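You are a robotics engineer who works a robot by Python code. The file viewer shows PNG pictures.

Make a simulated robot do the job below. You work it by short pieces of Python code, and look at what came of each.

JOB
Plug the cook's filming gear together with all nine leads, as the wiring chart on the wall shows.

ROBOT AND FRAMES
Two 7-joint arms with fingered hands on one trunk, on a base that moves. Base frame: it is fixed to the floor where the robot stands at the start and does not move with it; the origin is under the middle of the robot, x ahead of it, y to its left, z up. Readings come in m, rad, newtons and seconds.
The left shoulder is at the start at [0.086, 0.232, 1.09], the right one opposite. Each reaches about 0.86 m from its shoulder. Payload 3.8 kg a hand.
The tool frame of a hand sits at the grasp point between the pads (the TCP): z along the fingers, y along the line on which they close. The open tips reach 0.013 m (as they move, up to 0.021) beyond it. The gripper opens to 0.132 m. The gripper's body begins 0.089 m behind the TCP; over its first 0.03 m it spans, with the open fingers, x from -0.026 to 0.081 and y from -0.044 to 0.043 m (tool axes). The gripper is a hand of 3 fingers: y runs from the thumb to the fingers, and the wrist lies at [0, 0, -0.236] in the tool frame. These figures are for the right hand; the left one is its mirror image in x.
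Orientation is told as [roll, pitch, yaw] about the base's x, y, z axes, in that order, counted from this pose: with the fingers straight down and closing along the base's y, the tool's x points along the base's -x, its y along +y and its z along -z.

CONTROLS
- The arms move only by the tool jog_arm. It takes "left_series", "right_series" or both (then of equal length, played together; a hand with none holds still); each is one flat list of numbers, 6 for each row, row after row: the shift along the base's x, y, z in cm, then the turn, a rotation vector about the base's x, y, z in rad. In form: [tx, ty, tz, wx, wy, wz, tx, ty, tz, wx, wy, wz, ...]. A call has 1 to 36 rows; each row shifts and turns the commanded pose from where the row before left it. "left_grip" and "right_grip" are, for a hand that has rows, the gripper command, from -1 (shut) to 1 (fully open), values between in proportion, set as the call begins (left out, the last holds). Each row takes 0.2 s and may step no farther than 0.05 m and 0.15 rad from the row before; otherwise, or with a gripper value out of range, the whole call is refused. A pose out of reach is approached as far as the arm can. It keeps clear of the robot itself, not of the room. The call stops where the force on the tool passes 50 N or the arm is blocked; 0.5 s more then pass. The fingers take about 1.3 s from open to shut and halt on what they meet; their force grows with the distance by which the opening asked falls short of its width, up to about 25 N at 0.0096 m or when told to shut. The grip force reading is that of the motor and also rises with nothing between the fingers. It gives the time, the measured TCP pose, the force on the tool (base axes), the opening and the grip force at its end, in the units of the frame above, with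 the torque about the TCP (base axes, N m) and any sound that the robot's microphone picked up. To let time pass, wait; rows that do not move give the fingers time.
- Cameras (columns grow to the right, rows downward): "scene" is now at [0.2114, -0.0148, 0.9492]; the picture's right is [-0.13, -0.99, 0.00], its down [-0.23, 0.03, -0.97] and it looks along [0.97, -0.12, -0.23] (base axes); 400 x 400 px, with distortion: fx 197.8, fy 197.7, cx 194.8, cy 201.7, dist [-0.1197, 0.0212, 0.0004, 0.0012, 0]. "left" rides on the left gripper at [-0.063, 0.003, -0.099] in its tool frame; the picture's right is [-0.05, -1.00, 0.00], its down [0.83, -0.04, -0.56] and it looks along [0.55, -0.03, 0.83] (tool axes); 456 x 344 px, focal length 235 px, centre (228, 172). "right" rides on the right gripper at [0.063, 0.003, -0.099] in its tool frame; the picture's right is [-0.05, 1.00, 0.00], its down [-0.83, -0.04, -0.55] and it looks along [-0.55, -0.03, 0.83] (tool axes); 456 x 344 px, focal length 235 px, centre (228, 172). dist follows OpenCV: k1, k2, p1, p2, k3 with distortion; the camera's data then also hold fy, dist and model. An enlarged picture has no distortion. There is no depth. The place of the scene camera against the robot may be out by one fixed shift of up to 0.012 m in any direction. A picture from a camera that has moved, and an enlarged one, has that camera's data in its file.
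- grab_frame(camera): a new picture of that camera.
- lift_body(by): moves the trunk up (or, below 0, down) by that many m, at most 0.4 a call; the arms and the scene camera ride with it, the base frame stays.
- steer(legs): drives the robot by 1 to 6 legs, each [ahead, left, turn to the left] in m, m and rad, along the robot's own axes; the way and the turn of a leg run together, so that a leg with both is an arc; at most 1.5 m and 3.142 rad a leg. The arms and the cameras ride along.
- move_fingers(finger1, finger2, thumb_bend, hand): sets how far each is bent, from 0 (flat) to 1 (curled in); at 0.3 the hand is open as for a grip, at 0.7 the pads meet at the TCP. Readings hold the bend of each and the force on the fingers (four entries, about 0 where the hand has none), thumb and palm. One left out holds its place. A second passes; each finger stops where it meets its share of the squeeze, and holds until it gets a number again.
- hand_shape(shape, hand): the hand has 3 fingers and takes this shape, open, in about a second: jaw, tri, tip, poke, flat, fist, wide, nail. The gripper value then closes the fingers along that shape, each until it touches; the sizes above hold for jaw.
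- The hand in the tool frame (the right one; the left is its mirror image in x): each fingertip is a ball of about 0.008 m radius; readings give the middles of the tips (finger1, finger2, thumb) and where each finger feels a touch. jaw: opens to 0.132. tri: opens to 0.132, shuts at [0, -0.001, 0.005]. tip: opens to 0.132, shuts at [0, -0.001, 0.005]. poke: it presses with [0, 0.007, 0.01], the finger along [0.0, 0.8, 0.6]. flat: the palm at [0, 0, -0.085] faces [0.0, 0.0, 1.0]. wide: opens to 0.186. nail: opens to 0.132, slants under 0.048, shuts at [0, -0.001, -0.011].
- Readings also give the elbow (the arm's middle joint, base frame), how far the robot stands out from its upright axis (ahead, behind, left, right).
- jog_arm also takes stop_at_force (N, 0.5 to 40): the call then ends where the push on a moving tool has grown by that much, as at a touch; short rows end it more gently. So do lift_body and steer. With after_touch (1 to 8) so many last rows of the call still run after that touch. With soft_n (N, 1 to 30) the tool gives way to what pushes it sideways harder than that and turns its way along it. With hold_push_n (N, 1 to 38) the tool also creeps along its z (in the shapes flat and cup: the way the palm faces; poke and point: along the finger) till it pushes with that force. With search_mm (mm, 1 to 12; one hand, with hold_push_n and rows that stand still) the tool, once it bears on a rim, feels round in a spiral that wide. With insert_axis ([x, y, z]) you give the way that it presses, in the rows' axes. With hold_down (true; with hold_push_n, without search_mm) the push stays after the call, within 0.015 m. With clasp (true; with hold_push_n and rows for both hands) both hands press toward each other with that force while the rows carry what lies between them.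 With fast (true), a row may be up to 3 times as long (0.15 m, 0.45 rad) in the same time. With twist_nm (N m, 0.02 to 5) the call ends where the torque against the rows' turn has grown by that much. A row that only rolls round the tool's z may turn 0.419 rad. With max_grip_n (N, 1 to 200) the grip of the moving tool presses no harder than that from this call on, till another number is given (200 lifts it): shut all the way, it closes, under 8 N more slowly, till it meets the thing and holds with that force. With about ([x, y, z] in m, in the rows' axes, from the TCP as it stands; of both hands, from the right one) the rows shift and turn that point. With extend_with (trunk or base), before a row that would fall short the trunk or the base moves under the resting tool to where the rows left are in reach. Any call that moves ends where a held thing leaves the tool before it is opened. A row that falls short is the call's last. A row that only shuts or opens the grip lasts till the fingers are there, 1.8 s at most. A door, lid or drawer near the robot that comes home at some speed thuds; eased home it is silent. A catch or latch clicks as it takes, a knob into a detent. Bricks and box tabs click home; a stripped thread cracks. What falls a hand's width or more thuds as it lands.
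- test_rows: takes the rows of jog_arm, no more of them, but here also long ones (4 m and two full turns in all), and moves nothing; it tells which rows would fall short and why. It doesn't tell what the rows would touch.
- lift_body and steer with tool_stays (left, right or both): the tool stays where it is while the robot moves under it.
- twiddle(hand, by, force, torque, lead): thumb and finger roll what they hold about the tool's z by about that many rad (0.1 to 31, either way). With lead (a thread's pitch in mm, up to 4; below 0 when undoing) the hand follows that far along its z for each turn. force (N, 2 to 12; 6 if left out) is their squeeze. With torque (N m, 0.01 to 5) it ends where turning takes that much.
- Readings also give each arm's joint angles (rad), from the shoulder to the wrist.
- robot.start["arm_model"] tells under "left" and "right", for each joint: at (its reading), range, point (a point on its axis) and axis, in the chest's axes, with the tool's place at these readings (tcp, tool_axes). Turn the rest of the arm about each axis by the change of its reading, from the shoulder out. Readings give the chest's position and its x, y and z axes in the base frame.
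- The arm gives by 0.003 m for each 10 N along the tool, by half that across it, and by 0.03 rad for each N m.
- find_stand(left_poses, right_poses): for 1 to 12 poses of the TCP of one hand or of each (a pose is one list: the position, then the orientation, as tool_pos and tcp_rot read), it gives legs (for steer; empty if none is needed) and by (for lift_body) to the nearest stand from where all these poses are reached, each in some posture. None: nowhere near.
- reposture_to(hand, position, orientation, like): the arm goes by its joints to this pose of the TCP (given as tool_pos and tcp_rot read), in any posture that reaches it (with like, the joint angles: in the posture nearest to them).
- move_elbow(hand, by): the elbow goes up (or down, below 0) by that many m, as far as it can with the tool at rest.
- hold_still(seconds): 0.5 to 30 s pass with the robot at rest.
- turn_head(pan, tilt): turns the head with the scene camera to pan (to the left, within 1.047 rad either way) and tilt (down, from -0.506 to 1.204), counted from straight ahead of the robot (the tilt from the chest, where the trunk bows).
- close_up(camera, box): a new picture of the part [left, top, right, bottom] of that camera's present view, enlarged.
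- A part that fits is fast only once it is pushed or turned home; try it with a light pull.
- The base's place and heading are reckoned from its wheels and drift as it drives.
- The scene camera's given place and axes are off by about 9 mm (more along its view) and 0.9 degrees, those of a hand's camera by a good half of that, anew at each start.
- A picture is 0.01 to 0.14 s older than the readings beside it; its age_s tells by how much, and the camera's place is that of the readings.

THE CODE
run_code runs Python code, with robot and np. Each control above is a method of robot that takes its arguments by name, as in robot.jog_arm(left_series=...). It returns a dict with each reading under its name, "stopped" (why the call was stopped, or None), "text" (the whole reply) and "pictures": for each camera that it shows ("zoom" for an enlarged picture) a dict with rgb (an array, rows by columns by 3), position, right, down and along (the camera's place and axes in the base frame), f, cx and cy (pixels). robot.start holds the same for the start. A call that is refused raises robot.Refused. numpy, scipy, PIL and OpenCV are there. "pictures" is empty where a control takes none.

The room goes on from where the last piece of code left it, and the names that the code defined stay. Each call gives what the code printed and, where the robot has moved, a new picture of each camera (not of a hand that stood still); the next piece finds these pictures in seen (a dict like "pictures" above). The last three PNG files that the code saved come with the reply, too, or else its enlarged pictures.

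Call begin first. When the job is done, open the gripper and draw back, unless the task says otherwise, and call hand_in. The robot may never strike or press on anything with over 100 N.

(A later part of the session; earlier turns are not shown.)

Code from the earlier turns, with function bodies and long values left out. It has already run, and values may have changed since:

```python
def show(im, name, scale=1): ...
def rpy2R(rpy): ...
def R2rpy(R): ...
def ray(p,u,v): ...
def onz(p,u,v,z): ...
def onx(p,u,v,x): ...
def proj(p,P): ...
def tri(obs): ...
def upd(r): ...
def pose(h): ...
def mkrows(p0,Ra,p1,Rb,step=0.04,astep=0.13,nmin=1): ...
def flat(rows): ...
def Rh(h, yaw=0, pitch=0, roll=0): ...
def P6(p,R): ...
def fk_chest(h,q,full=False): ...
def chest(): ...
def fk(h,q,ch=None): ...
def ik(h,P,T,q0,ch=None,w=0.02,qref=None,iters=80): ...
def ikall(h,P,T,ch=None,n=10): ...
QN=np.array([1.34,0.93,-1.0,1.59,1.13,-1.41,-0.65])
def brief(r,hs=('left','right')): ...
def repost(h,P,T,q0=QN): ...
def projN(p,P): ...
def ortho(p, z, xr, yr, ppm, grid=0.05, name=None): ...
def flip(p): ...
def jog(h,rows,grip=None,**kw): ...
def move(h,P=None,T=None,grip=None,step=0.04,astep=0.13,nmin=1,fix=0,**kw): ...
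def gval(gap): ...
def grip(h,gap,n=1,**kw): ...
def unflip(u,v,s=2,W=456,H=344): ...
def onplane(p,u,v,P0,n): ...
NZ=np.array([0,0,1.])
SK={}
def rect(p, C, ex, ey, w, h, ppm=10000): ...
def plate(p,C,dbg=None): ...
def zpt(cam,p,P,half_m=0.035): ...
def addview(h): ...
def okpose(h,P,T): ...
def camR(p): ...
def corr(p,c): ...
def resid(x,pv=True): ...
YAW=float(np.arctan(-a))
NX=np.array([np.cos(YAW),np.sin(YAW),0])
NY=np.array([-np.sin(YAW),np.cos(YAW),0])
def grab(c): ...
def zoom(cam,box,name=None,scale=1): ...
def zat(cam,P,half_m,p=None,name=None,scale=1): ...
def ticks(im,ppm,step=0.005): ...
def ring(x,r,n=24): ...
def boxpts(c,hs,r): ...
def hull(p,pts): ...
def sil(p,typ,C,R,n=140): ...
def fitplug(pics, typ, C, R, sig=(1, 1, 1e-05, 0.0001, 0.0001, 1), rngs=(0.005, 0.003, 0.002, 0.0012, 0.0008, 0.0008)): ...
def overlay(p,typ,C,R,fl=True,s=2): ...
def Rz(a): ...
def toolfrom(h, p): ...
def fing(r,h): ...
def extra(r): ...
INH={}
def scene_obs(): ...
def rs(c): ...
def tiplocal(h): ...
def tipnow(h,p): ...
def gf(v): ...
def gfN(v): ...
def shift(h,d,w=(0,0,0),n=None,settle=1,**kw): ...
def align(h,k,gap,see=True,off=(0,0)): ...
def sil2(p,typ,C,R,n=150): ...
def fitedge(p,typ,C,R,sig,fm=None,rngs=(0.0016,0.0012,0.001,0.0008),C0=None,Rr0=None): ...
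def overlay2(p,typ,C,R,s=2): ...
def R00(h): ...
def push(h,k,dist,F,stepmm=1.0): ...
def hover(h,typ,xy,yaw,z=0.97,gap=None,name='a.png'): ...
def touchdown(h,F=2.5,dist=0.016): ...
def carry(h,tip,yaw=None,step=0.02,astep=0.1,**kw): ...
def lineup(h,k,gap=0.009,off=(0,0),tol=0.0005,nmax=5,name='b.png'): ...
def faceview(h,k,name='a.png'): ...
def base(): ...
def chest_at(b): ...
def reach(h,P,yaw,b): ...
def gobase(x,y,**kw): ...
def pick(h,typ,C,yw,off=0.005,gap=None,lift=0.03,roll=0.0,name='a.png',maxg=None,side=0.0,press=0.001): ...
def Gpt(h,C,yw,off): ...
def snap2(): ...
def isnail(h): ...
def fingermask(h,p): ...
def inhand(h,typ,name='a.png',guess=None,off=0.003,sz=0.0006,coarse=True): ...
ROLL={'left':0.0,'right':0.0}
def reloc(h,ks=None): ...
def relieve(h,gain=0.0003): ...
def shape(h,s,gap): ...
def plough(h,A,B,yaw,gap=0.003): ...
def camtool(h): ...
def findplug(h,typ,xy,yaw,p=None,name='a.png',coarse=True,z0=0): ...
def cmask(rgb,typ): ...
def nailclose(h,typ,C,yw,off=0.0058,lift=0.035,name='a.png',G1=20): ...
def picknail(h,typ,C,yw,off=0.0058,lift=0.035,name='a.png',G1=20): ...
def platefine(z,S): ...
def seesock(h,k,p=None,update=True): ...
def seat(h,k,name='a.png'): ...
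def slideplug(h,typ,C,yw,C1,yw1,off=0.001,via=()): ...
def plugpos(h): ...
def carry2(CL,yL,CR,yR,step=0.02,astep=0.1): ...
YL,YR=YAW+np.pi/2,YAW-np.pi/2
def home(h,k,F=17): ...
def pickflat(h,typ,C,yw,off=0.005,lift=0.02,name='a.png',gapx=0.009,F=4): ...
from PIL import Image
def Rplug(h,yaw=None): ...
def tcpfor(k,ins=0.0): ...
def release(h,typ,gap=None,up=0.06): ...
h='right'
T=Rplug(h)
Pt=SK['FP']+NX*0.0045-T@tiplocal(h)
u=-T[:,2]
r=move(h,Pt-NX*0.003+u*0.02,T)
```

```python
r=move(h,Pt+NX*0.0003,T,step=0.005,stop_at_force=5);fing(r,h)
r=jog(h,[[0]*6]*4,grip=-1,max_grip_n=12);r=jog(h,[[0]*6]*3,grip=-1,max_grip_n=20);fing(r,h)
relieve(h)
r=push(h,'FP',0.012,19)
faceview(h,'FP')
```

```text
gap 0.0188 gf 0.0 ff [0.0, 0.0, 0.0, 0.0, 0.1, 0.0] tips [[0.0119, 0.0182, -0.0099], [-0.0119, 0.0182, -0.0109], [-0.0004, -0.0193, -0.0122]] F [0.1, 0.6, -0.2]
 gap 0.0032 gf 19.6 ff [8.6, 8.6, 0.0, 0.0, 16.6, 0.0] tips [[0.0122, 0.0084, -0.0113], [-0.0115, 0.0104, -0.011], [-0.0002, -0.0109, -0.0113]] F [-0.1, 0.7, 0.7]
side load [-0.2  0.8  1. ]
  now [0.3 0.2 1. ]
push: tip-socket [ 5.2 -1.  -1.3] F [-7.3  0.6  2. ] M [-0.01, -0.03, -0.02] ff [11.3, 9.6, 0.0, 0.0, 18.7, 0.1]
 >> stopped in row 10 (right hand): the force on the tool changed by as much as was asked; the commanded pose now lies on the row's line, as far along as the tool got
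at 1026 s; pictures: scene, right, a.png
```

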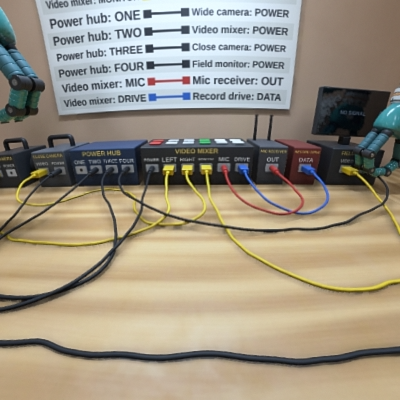

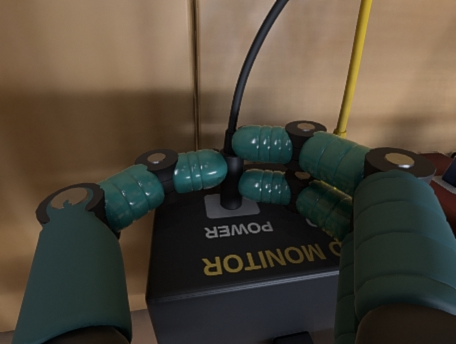

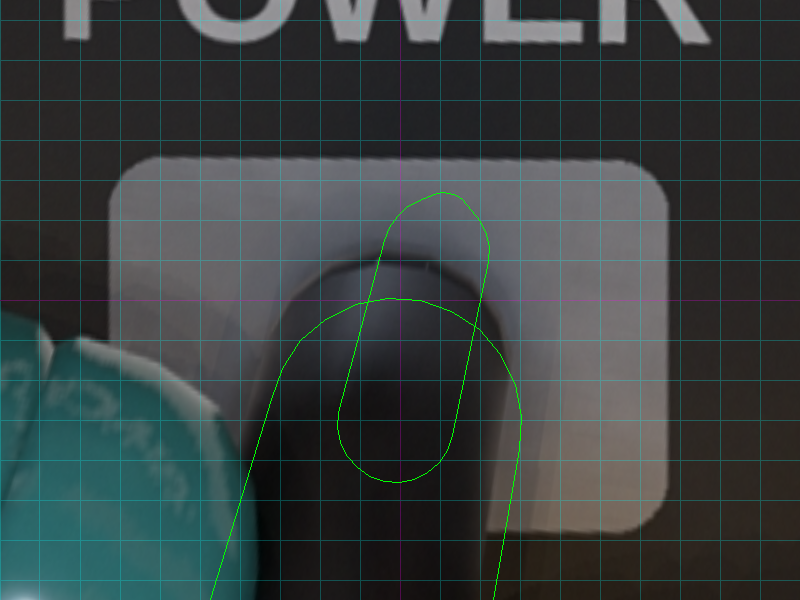

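```python
release(h,'black',gap=0.019)
ROLL[h]=0
faceview(h,'FP',name='c.png')
r=move('right',[0.78,-0.56,1.06],Rh('right',YAW))
gobase(0.17,-0.09)
print(pose('left')[0],pose('right')[0],base())
CR,ywR=hover('right','black',(0.615,-0.444),-1.55,name='b.png')
CL,ywL=hover('left','black',(0.602,0.267),1.57,name='a.png')
```

```text
gap 0.0195 gf 0.1 ff [0.0, 0.0, 0.1, 0.0, 0.1, 0.0] tips [[0.0117, 0.0176, -0.0107], [-0.012, 0.0181, -0.0108], [-0.0001, -0.0197, -0.0123]] F [0.5, 0.6, -0.7]
 gap 0.02 gf 0.0 ff [0.1, 0.0, 0.1, 0.0, 0.0, 0.1] tips [[0.0117, 0.0176, -0.0107], [-0.012, 0.0181, -0.0108], [0.0002, -0.0178, -0.012]] F [0.0, 0.5, 0.5]
base [0.1721, -0.0933, 0.064] None
[0.6361 0.1917 1.0505] [ 0.6341 -0.4166  1.061 ] [ 0.1721 -0.0933  0.064 ]
q [ 1.05  1.48 -0.82  1.87  1.62 -1.58  0.7 ]
plug black [ 0.6174 -0.4428  0.906 ] yaw -1.548 score 0.93 99 0.28
q [ 1.29  1.37 -1.05  1.79  1.64 -1.56  0.65]
plug black [0.6039 0.267  0.906 ] yaw 1.574 score 0.96 71 0.13
at 1041 s; pictures: scene, right, left, c.png, b.png, a.png
```

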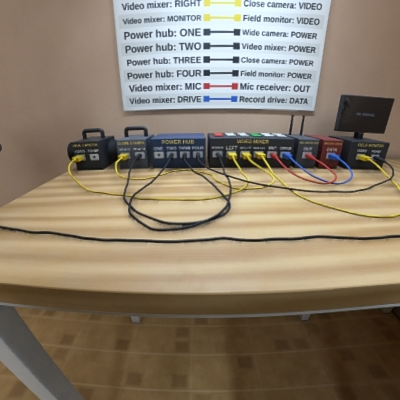

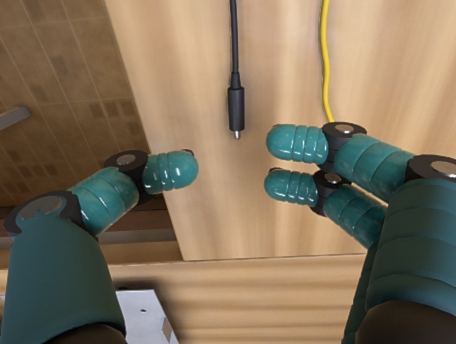

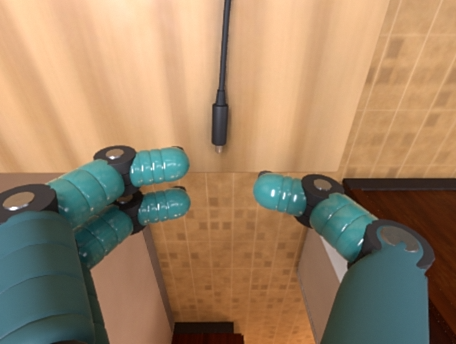

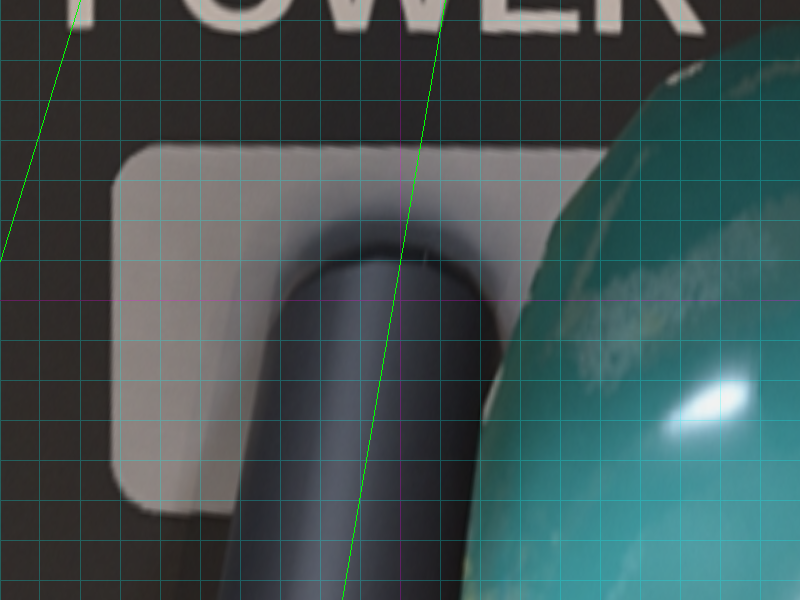

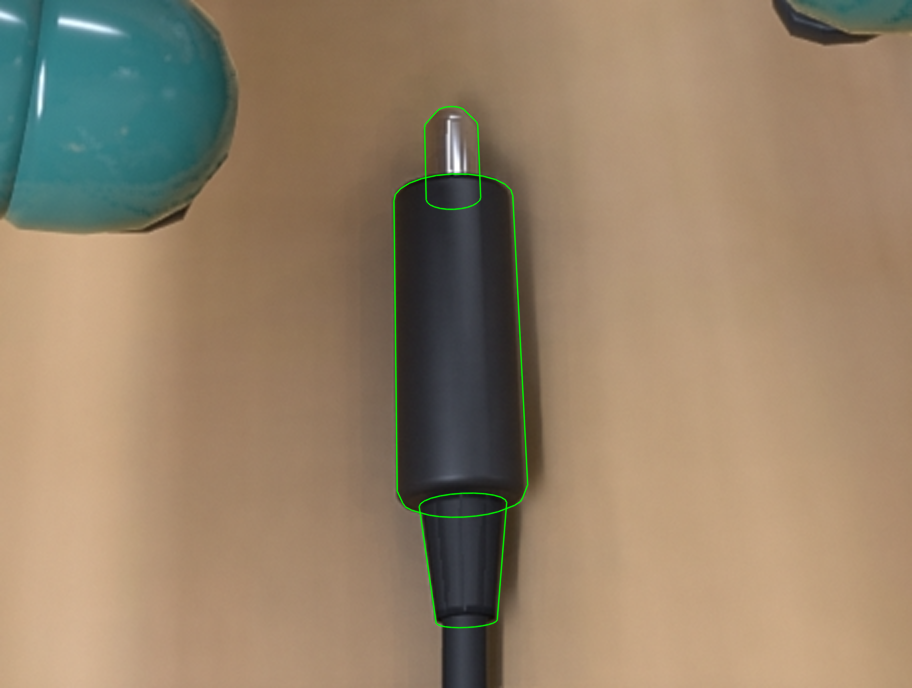

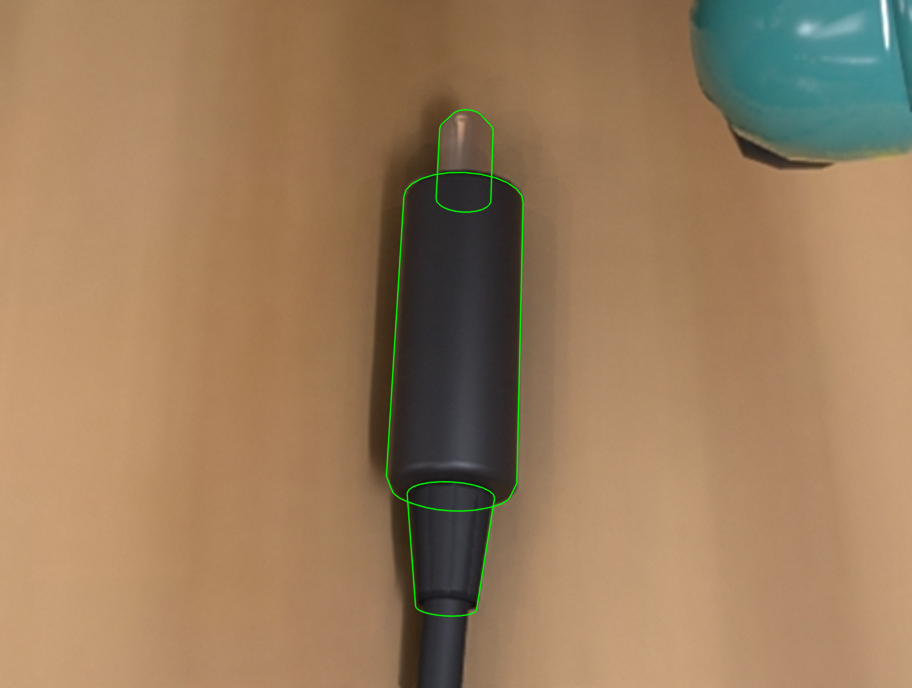

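```python
ok=picknail('left','black',CL,ywL,off=0.006,lift=0.025,name='a.png');print(ok)
if ok:
    CR,ywR=findplug('right','black',CR,ywR,name=None)
    ok=picknail('right','black',CR,ywR,off=0.005,lift=0.025,name='b.png');print(ok)
```

```text
plug black [0.6045 0.2655 0.906 ] yaw 1.584 score 0.00 108 0.45
touch z 0.8969 F [0.6, 0.3, 1.0] [0.0, 0.0, 0.0, 0.0, 0.4, 0.1] stopped
down 0.8966 [None, [0.0119, 0.016, -0.0033], [-0.0003, -0.0195, -0.0031]]
plug black [0.6045 0.2669 0.906 ] yaw 1.570 score 0.00 93 0.35
residual along 2.0 mm [-0.6501  2.0412  0.    ]
 gap 0.0101 gf 4.2 ff [1.2, 1.4, 0.0, 0.1, 3.0, 0.0] tips [[-0.0121, 0.0124, -0.0121], [0.0116, 0.0123, -0.012], [-0.0003, -0.015, -0.0133]] F [0.3, 0.3, 2.2]
 gap 0.006 gf 14.0 ff [5.9, 5.3, 0.1, 0.1, 11.5, 0.1] tips [[-0.0118, 0.0105, -0.0111], [0.012, 0.01, -0.0104], [-0.001, -0.0124, -0.0121]] F [0.0, 0.0, -0.3]
in hand black [ 0.0082  0.0006 -0.009 ] roll,pitch,yaw [ 0.     -0.0224  0.0297] {'n': 70, 'rms': 0.12, 'sd': array([0.0006, 0.0001, 0.0006, 0.001 , 0.0199, 0.0052])}
True
plug black [ 0.6156 -0.4408  0.906 ] yaw -1.549 score 0.93 91 0.24
plug black [ 0.6172 -0.4397  0.906 ] yaw -1.533 score 0.00 100 0.26
touch z 0.8968 F [-0.8, -0.9, 1.0] [0.0, 0.3, 0.1, 0.1, 0.3, 0.2] stopped
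down 0.8963 [[0.0108, 0.0161, -0.0026], [-0.0116, 0.0172, -0.0024], [0.0002, -0.0184, -0.0023]]
plug black [ 0.617  -0.4395  0.906 ] yaw -1.530 score 0.00 124 0.33
residual along 1.1 mm [-1.2317 -1.1274  0.    ]
 gap 0.0091 gf 5.6 ff [2.6, 2.8, 0.1, 0.1, 3.6, 0.1] tips [[0.0122, 0.0107, -0.0107], [-0.0115, 0.011, -0.0111], [0.0002, -0.014, -0.0133]] F [0.5, -1.0, 3.2]
 gap 0.0057 gf 13.5 ff [5.6, 5.5, 0.0, 0.0, 10.7, 0.0] tips [[0.0119, 0.0092, -0.0111], [-0.0124, 0.0097, -0.0107], [-0.0002, -0.0113, -0.0116]] F [-0.2, 1.2, -1.4]
in hand black [-0.0061 -0.0021 -0.0088] roll,pitch,yaw [-0.      0.0024 -0.0869] {'n': 88, 'rms': 0.14, 'sd': array([0.0004, 0.0001, 0.0005, 0.001 , 0.0185, 0.0045])}
True
at 1070 s; pictures: scene, right, left, a.png, b.png
```

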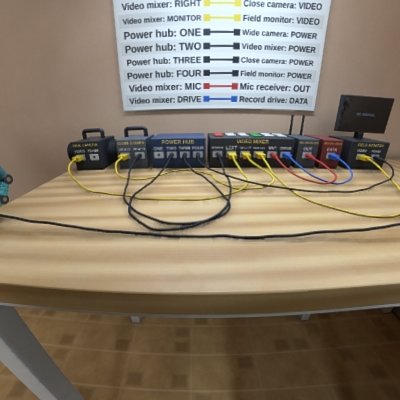

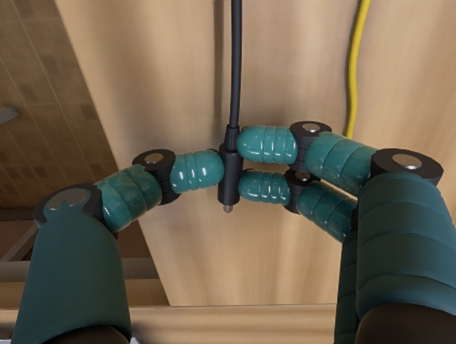

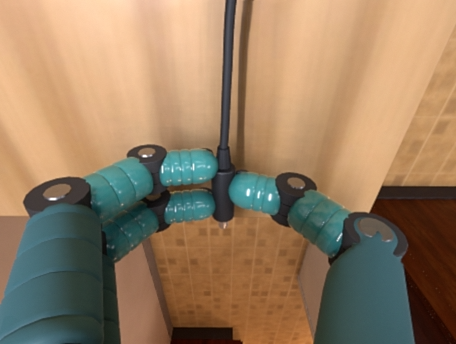

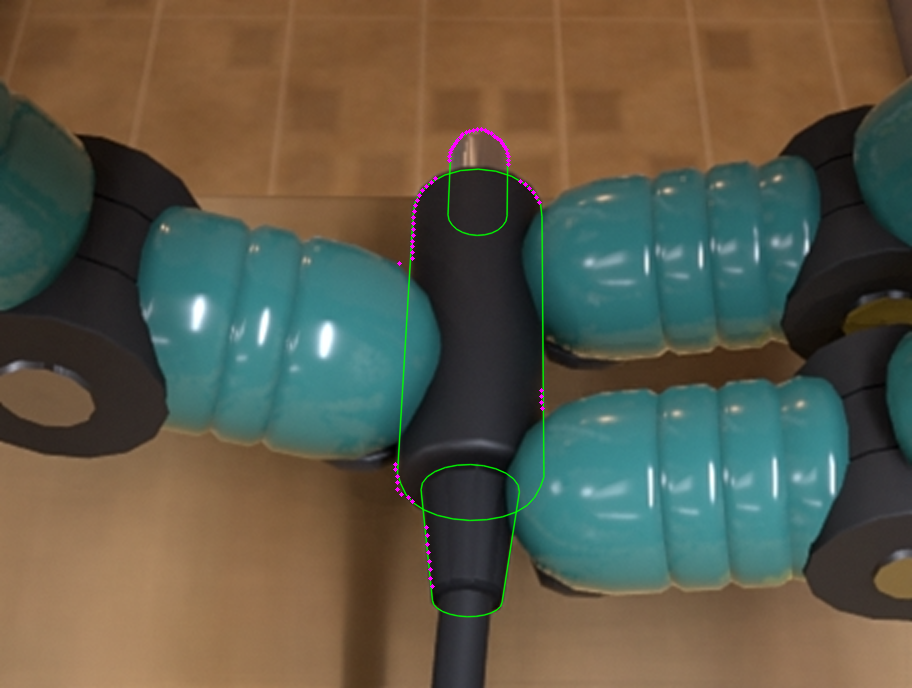

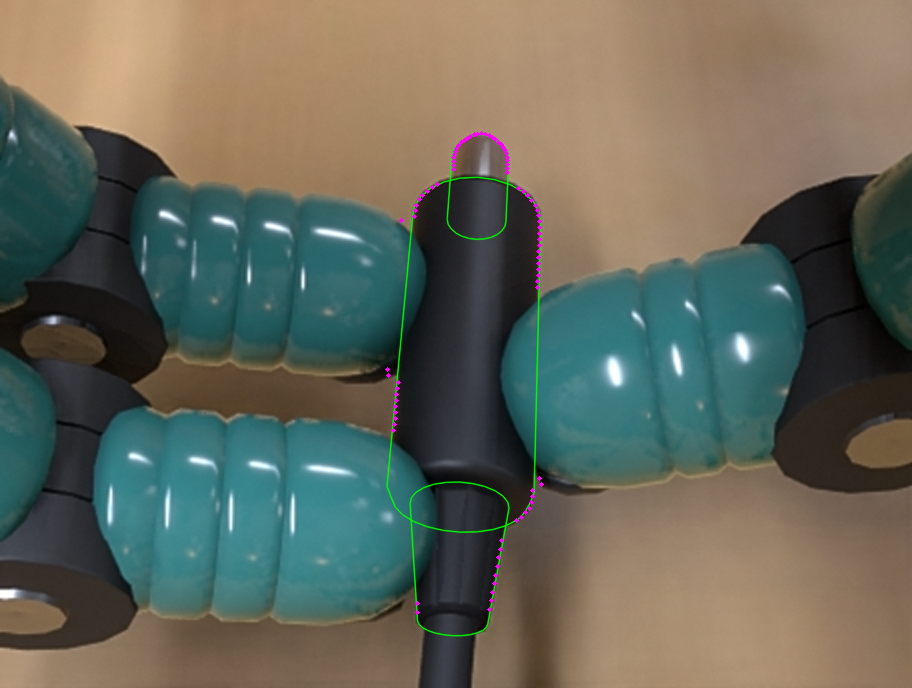

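```python
r=carry2([0.60,0.26,0.97],YL,[0.62,-0.437,0.97],YR)
r=carry2([0.60,0.27,1.02],YL,[0.63,-0.425,1.02],YR)
def reachk(h,k,roll,b):
    o=ROLL[h];ROLL[h]=roll;T=Rplug(h);P=SK[k]+NX*0.012-T@tiplocal(h);ROLL[h]=o
    q,e,m=ik(h,P,T,QN,chest_at(np.array(b)),iters=60);return round(float(e),4),round(float(m),2),np.round(q,2)
for b in ([0.32,0.05,YAW],[0.32,0.12,YAW],[0.32,0.18,YAW],[0.31,0.05,YAW+0.15],[0.31,0.1,YAW+0.15],[0.31,0.05,YAW+0.3],[0.32,0.0,YAW]):
    print(np.round(b,2),reachk('right','H1',-0.22,b),reachk('left','WP',0.25,b))
r=upd(robot.turn_head(pan=0.78,tilt=0.4))
p=grab('scene'); Image.fromarray(p['rgb']).resize((1000,1000),Image.BICUBIC).save('s.png')
r=upd(robot.turn_head(pan=0,tilt=0.45))
```

```text
left [0.601 0.26  0.971] err 0.0014 F [0.2, -0.2, -0.1] gap 0.0048 13.8 q [ 1.26  1.34 -1.03  1.81  1.62 -1.55  0.72]
right [ 0.62  -0.437  0.97 ] err 0.0002 F [0.2, 0.3, 0.0] gap 0.0057 14.0 q [ 1.06  1.43 -0.82  1.86  1.59 -1.6   0.6 ]
span 0.6972285563934898
left [0.601 0.271 1.019] err 0.0016 F [-0.2, 0.1, -0.3] gap 0.0048 13.8 q [ 1.32  1.38 -0.98  1.78  1.69 -1.64  0.69]
right [ 0.63  -0.425  1.02 ] err 0.0005 F [-0.7, 0.4, -0.5] gap 0.0055 14.1 q [ 1.17  1.4  -0.79  1.82  1.64 -1.72  0.61]
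span 0.6963929852414933
[0.32 0.05 0.07] (0.0, 0.19, array([ 1.58,  0.12, -0.77,  0.58,  0.84, -1.81, -1.02])) (0.0, 0.15, array([ 1.48,  0.44, -0.93,  0.92,  1.05, -1.86, -0.93]))
[0.32 0.12 0.07] (0.0, 0.17, array([ 1.5 ,  0.39, -0.95,  0.92,  1.06, -1.83, -0.93])) (0.0, 0.14, array([ 1.54,  0.25, -0.87,  0.75,  0.96, -1.87, -0.91]))
[0.32 0.18 0.07] (0.0, 0.18, array([ 1.45,  0.56, -0.98,  1.07,  1.13, -1.82, -0.94])) (0.0, 0.19, array([ 1.63,  0.01, -0.66,  0.42,  0.7 , -1.82, -1.  ]))
[0.31 0.05 0.22] (0.0, 0.15, array([ 1.49,  0.41, -0.91,  0.89,  1.05, -1.85, -0.84])) (0.0028, 0.11, array([ 1.71, -0.01, -0.48,  0.15,  0.52, -1.66, -1.32]))
[0.31 0.1  0.22] (0.0, 0.16, array([ 1.44,  0.57, -0.97,  1.07,  1.14, -1.85, -0.81])) (0.0164, 0.23, array([ 1.63,  0.02, -0.69,  0.44,  0.7 , -1.78, -1.13]))
[0.31 0.05 0.37] (0.0, 0.14, array([ 1.4 ,  0.68, -0.97,  1.17,  1.2 , -1.86, -0.67])) (0.0371, 0.31, array([ 1.68,  0.  , -0.92,  0.45,  0.92, -1.7 , -1.19]))
[0.32 0.   0.07] (0.0142, 0.25, array([ 1.66, -0.03, -0.61,  0.36,  0.66, -1.76, -1.05])) (0.0, 0.16, array([ 1.45,  0.55, -0.93,  0.98,  1.07, -1.85, -0.98]))
at 1075 s; pictures: scene, right, left, s.png
```

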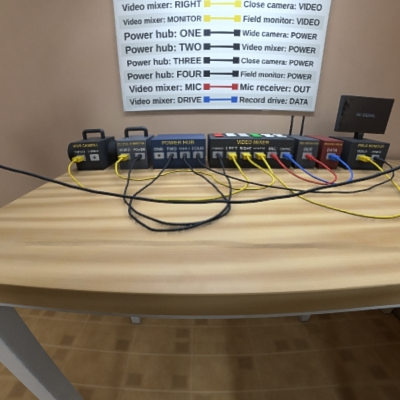

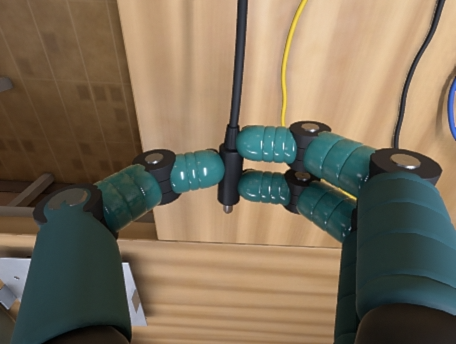

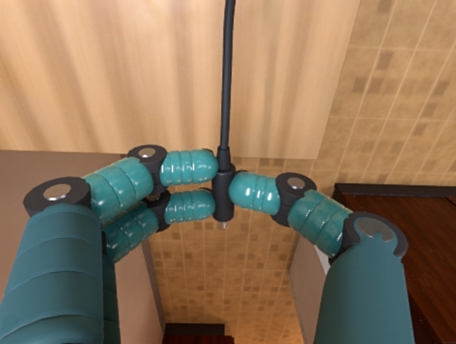

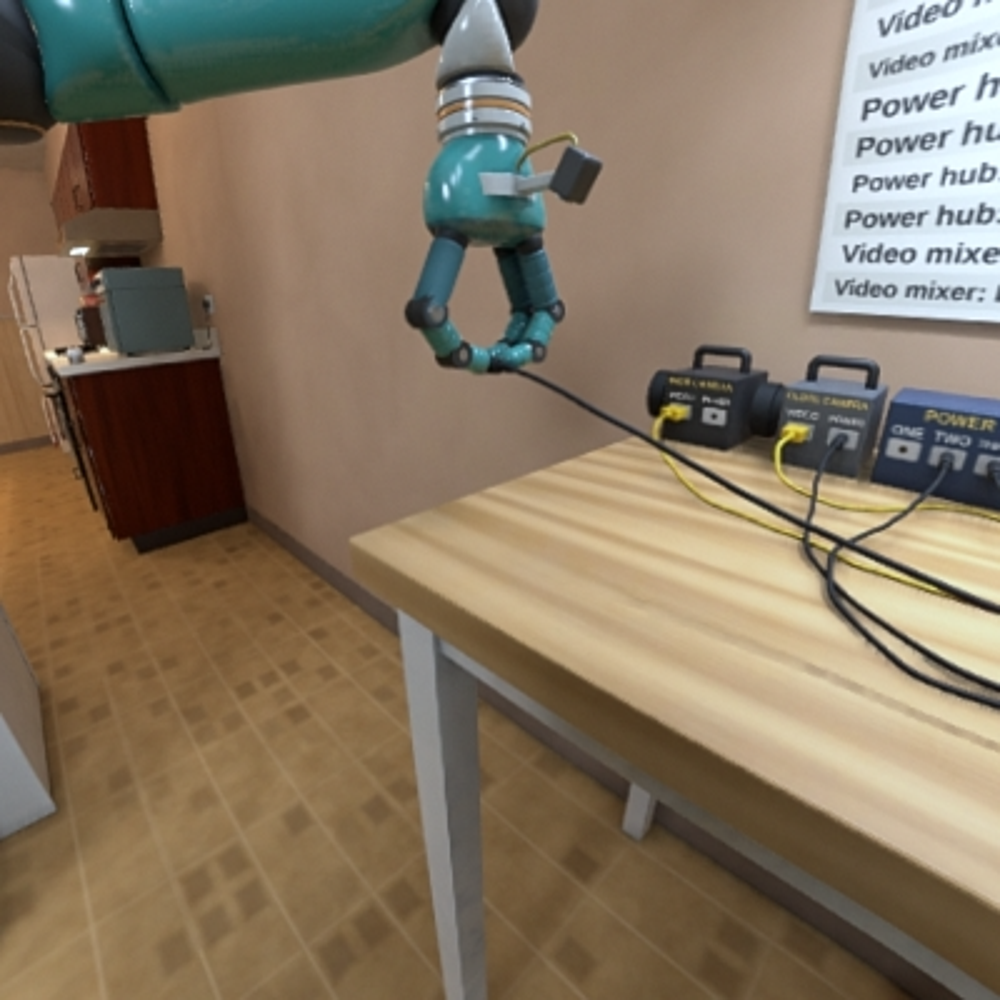

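```python
gobase(0.315,0.095)
print(plugpos('left'),plugpos('right'))
r=carry2([0.78,0.40,1.0],YL-0.3,[0.80,-0.10,0.99],-0.8)
r=carry2([0.79,0.36,0.99],YL-0.5,[0.82,0.03,0.97],YAW-0.1)
h='right'
carry(h,SK['H1']-NX*0.078+NZ*0.022+NY*0.004)
p=reloc(h)
inhand(h,'black',guess=INH[h][1:],coarse=False,off=0.006)
p=grab('scene'); Image.fromarray(p['rgb']).resize((1000,1000),Image.BICUBIC).save('s.png')
```

```text
base [0.2954, 0.071, 0.067] stopped in leg 1: the robot was blocked (the scanner: something stands in the base's way); the commanded pose is now the measured one
 >> stops so far: 1 | stopped in leg 1: the robot was blocked (the scanner: something stands in the base's way); the commanded pose is now the measured one
[0.7229 0.4355 1.0197] [ 0.752  -0.2605  1.0202]
 >> stops so far: 1
left [0.778 0.399 1.001] err 0.002 F [-0.3, 0.0, -0.4] gap 0.0054 14.1 q [ 1.38  1.17 -1.02  1.57  1.61 -1.66  0.38]
right [ 0.799 -0.1    0.991] err 0.0016 F [0.5, -0.7, 0.7] gap 0.0055 13.7 q [ 1.35  0.94 -0.92  1.65  1.48 -1.77  0.16]
span 0.5004712625501653
 >> stops so far: 1
left [0.793 0.36  0.989] err 0.0029 F [0.6, 0.4, -0.9] gap 0.0054 14.3 q [ 1.4   1.07 -1.03  1.55  1.57 -1.66  0.24]
right [0.822 0.029 0.969] err 0.0022 F [-0.7, 0.0, 0.1] gap 0.0055 14.2 q [ 1.49  0.61 -1.05  1.39  1.42 -1.71 -0.51]
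span 0.332927216024187
carry [0.823 0.05  0.951] F [0.1, -0.3, 0.3] gap 0.0055 q [ 1.51  0.55 -1.07  1.31  1.4  -1.69 -0.63]
 >> stops so far: 1
reloc [('H1', [3.5, -3.3])]
in hand black [-0.0062 -0.0021 -0.0088] roll,pitch,yaw [-0.      0.0058 -0.0839] {'n': 90, 'rms': 0.16, 'sd': array([0.0005, 0.0001, 0.0005, 0.001 , 0.0196, 0.0047])}
at 1088 s; pictures: scene, right, left, a.png, s.png
```

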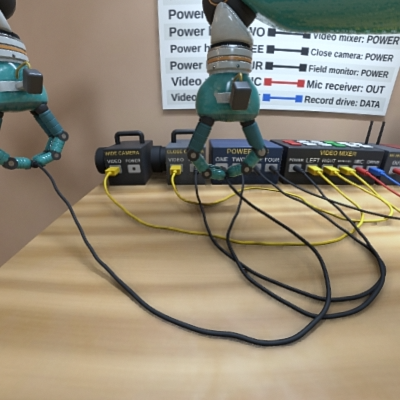

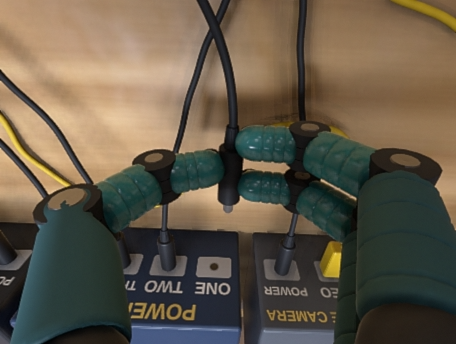

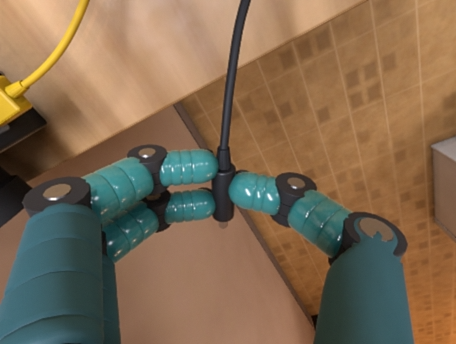

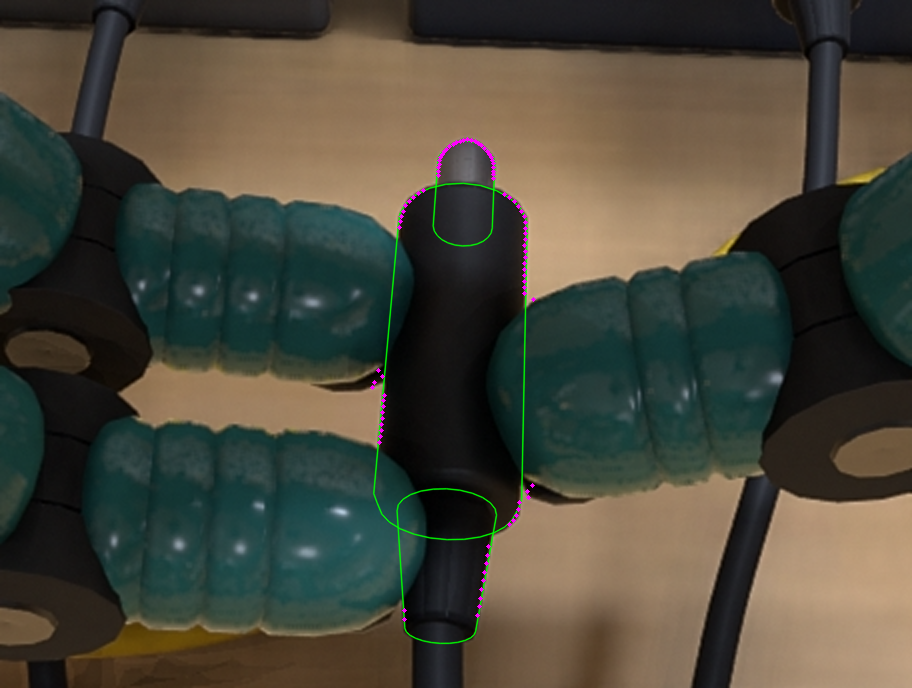

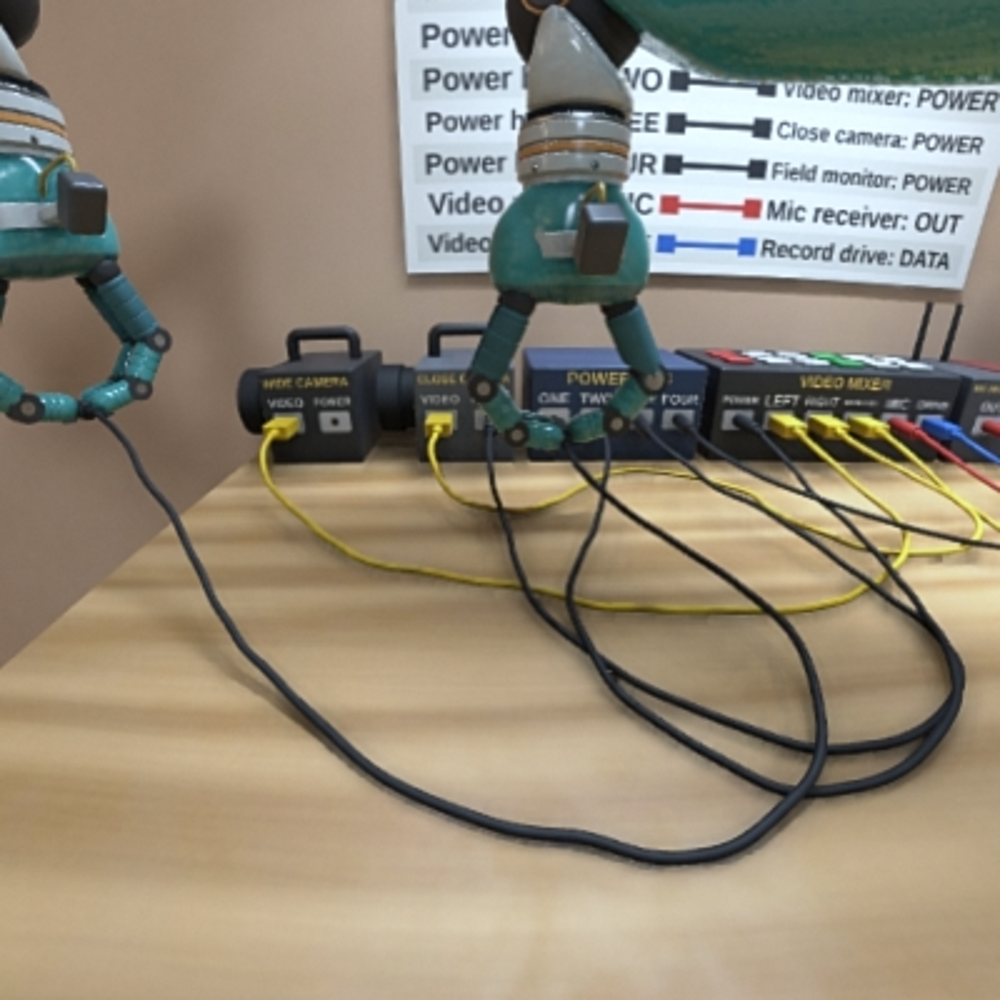

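```python
b0=base();print(b0)
for b in (b0,b0+[0,0,0.1],b0+[0,0,0.2],[0.32,0.02,YAW+0.15],[0.32,0.0,YAW],b0+[0,0,-0.1],[0.3,0.0,YAW]):
    print(np.round(b,3),reachk('right','H1',-0.22,b),reachk('left','WP',0.25,b))
```

```text
[0.2954 0.071  0.067 ]
[0.295 0.071 0.067] (0.0012, 0.15, array([ 1.69,  0.03, -0.49,  0.19,  0.56, -1.67, -1.24])) (0.0, 0.19, array([ 1.56,  0.22, -0.7 ,  0.52,  0.75, -1.81, -1.13]))
[0.295 0.071 0.167] (0.0, 0.18, array([ 1.51,  0.33, -0.82,  0.71,  0.92, -1.83, -0.99])) (0.0169, 0.25, array([ 1.62,  0.08, -0.66,  0.39,  0.67, -1.76, -1.19]))
[0.295 0.071 0.267] (0.0, 0.16, array([ 1.45,  0.53, -0.91,  0.95,  1.07, -1.85, -0.85])) (0.0386, 0.3, array([ 1.68,  0.04, -0.92,  0.41,  0.92, -1.71, -1.16]))
[0.32  0.02  0.216] (0.0, 0.15, array([ 1.51,  0.33, -0.89,  0.82,  1.01, -1.85, -0.83])) (0.0, 0.23, array([ 1.59,  0.14, -0.69,  0.48,  0.72, -1.78, -1.23]))
[0.32  0.    0.066] (0.0151, 0.25, array([ 1.65, -0.02, -0.63,  0.38,  0.68, -1.76, -1.05])) (0.0, 0.16, array([ 1.45,  0.53, -0.92,  0.95,  1.05, -1.85, -1.  ]))
[ 0.295  0.071 -0.033] (0.0264, 0.29, array([ 1.65,  0.04, -0.81,  0.42,  0.83, -1.71, -1.14])) (0.0, 0.14, array([ 1.47,  0.46, -0.87,  0.83,  0.99, -1.87, -0.95]))
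[0.3   0.    0.066] (0.0316, 0.28, array([ 1.66,  0.04, -0.85,  0.43,  0.89, -1.72, -1.02])) (0.0, 0.17, array([ 1.48,  0.43, -0.82,  0.75,  0.91, -1.83, -1.12]))
at 1088 s; pictures: none, as the robot has not moved
```

```python
r=carry2([0.80,0.30,0.99],YL-0.6,[0.81,-0.02,0.985],YAW-0.15)
r=upd(robot.steer(legs=[[0.0,0.0,0.15]]));print(r['robot x, y, heading'],r['stopped']);
print(plugpos('left'),plugpos('right'))
h='right'
carry(h,SK['H1']-NX*0.078+NZ*0.022+NY*0.004)
p=reloc(h)
inhand(h,'black',guess=INH[h][1:],coarse=False,off=0.006)
ROLL[h]=-0.21
carry(h,SK['H1']-NX*0.05+NZ*0.012)
carry(h,SK['H1']-NX*0.032+NZ*0.001)
lineup(h,'H1',gap=0.020)
zat('scene',SK['H1']-NX*0.03,0.07,name='s.png',scale=2)
```

```text
>> stops so far: 1
left [0.8   0.299 0.989] err 0.0012 F [0.4, 1.2, -0.1] gap 0.0054 13.7 q [ 1.45  0.93 -1.05  1.53  1.55 -1.68  0.26]
right [ 0.809 -0.022  0.985] err 0.002 F [-0.3, 0.4, 0.6] gap 0.0055 14.4 q [ 1.44  0.76 -1.    1.54  1.45 -1.75 -0.46]
span 0.3208732887520342
[0.2951, 0.068, 0.216] None
[0.7586 0.3718 0.9909] [0.817  0.0565 0.9849]
carry [0.825 0.046 0.951] F [-0.2, -0.9, 0.0] gap 0.0055 q [ 1.41  0.76 -1.01  1.5   1.42 -1.71 -0.53]
 >> stops so far: 1
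reloc [('H1', [0.8, -0.7])]
in hand black [-0.0064 -0.0022 -0.0088] roll,pitch,yaw [-0.      0.0085 -0.0859] {'n': 90, 'rms': 0.16, 'sd': array([0.0005, 0.0001, 0.0005, 0.001 , 0.0195, 0.0046])}
carry [0.855 0.038 0.942] F [-0.3, -0.6, 0.1] gap 0.0055 q [ 1.5   0.64 -1.12  1.27  1.33 -1.8  -0.61]
 >> stops so far: 1
carry [0.873 0.04  0.931] F [-0.2, 0.2, 0.6] gap 0.0055 q [ 1.51  0.59 -1.14  1.15  1.31 -1.77 -0.68]
 >> stops so far: 1
socket H1 shift [-0.9 -0.5] w 27.63 h 18.44 w0 27.67 dz -0.1
  err [-10.4   0.1   0.9] ang [0.0023 0.0081 0.0028]
socket H1 shift [-1.5  1. ] w 27.54 h 18.41 w0 27.67 dz -0.3
  err [-0.1  0.4  0.1] ang [0.0021 0.0072 0.0029]
at 1094 s; pictures: scene, right, left, a.png, b.png, s.png
```

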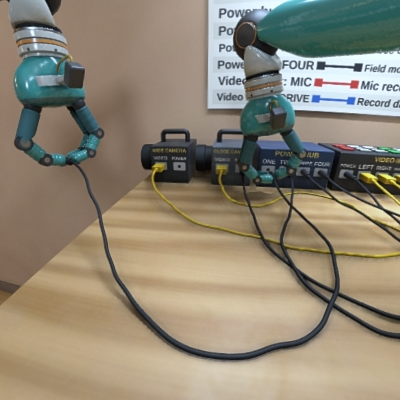

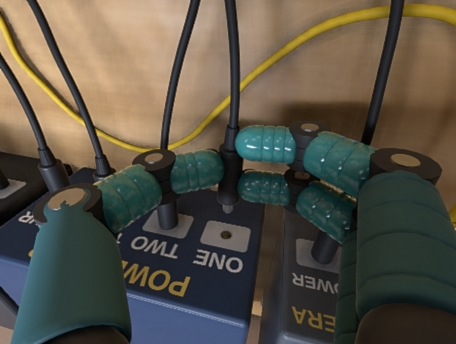

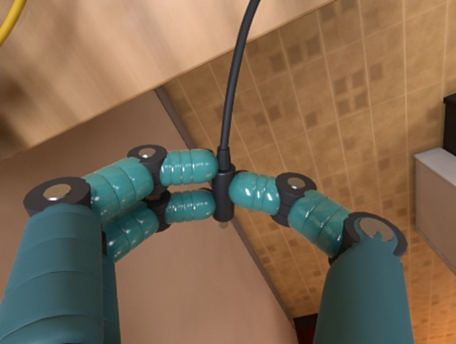

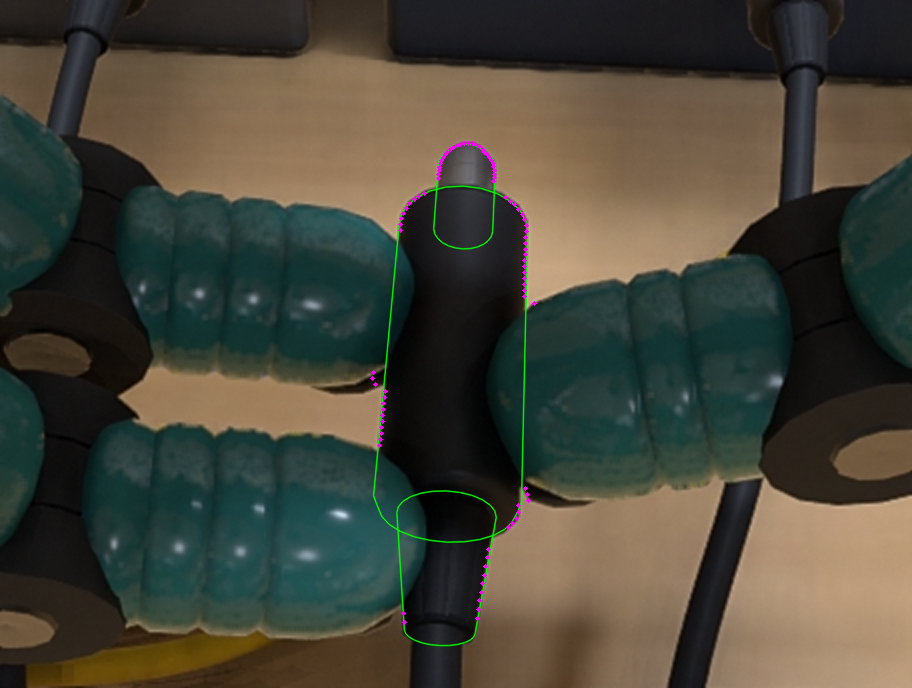

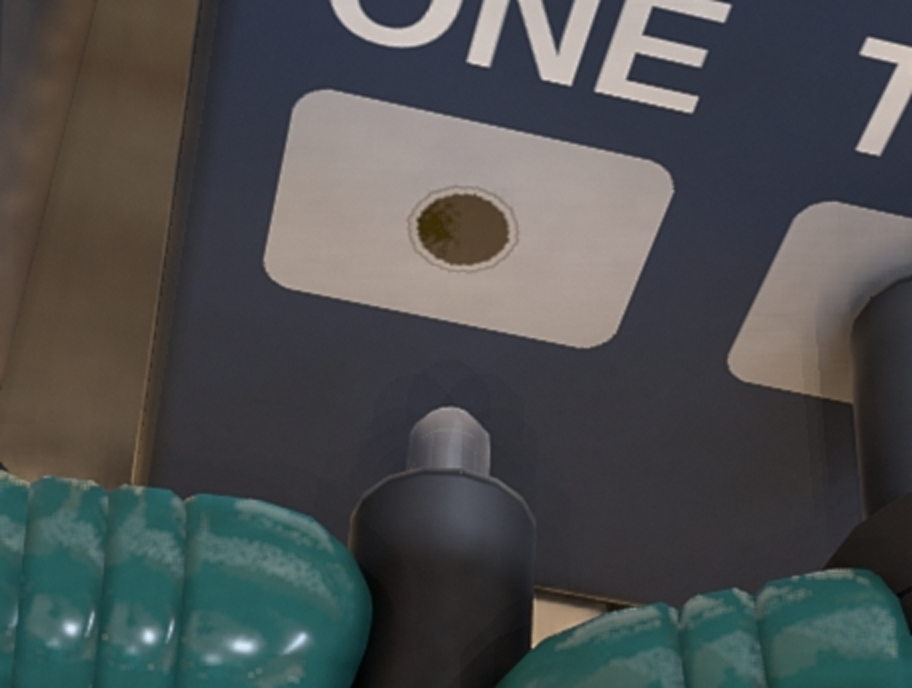

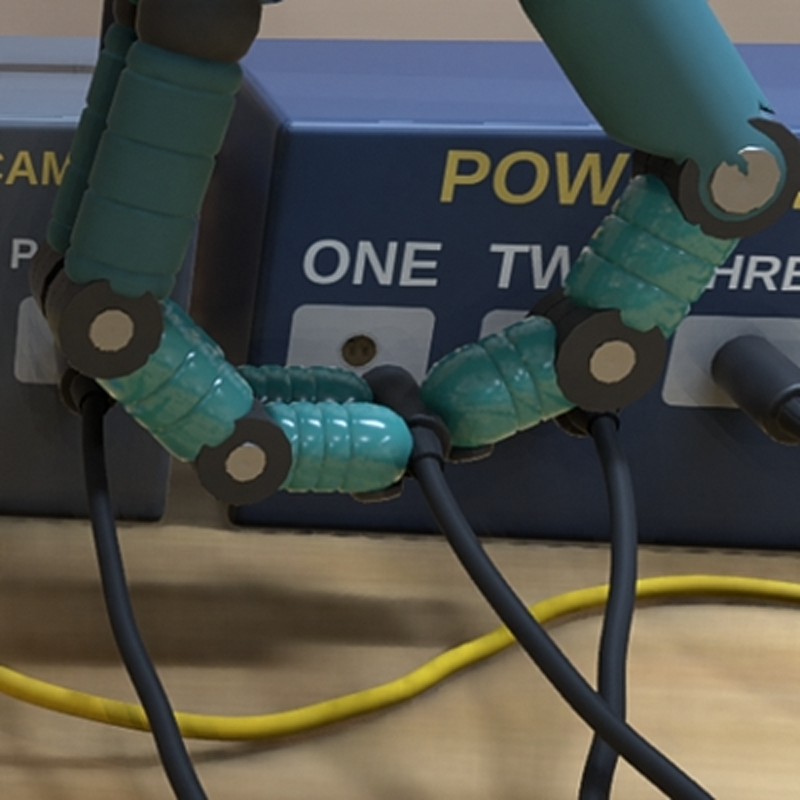

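```python
push(h,'H1',0.027,3.5)
faceview(h,'H1')
zat('scene',SK['H1']-NX*0.03,0.07,name='s.png',scale=2)
```

```text
push: tip-socket [0.8 0.7 1.5] F [-0.  -0.3  0.3] M [0.05, -0.01, -0.04] ff [8.5, 7.7, 0.0, 0.0, 15.4, 0.0]
 >> stops so far: 1 | stopped in row 22 (right hand): the force on the tool changed by as much as was asked; the commanded pose now lies on the row's line, as far along as the tool got
at 1099 s; pictures: scene, right, a.png, s.png
```

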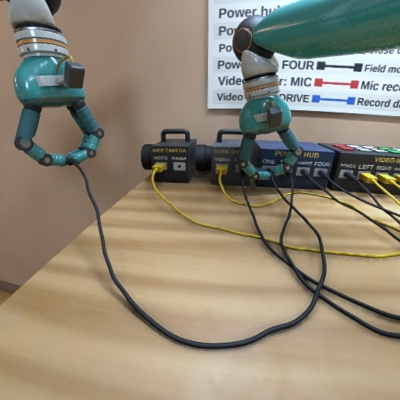

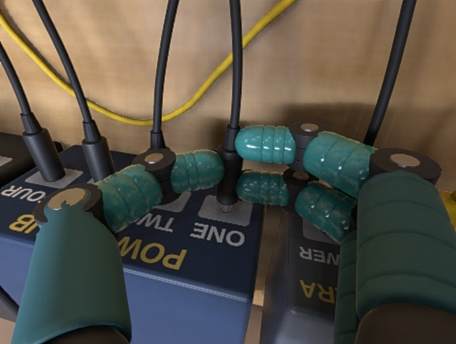

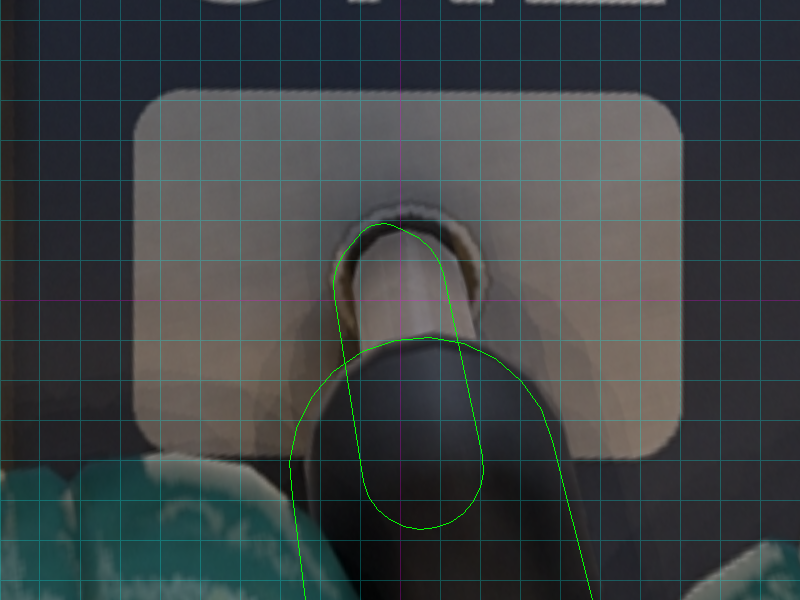

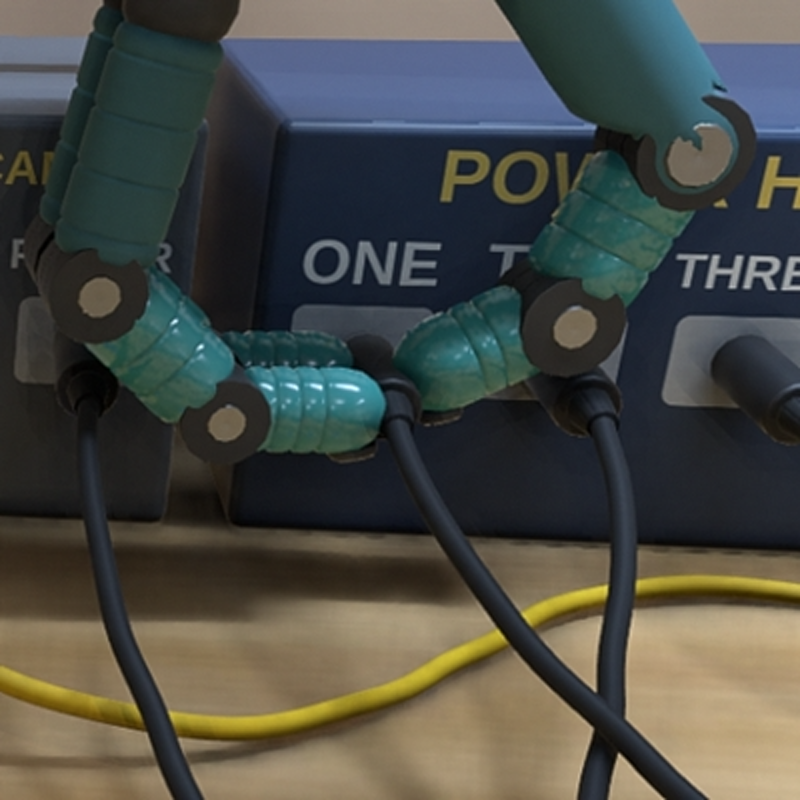

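```python
ok=home(h,'H1');print(ok)
faceview(h,'H1')
```

```text
side load [-0.1 -0.6  0.9]
  now [ 0.1 -0.6  0.4]
push: tip-socket [5.6 0.3 1. ] F [-0.4 -0.2  2.4] M [0.11, -0.04, 0.04] ff [9.7, 10.7, 0.0, 0.0, 18.2, 0.0]
 >> stops so far: 1 | stopped in row 12 (right hand): the force on the tool changed by as much as was asked; the commanded pose now lies on the row's line, as far along as the tool got
side load [ 0.1 -0.6  1.8]
  now [ 0.3 -0.2  0.4]
push: tip-socket [9.4 0.6 2.2] F [-5.3 -2.1  2.8] M [0.09, -0.1, 0.0] ff [11.0, 10.0, 0.0, 0.0, 19.2, 0.0]
 >> heard: snap | stops so far: 1 | stopped in row 10 (right hand): the force on the tool changed by as much as was asked; the commanded pose now lies on the row's line, as far along as the tool got
True
at 1108 s; pictures: scene, right, a.png
```

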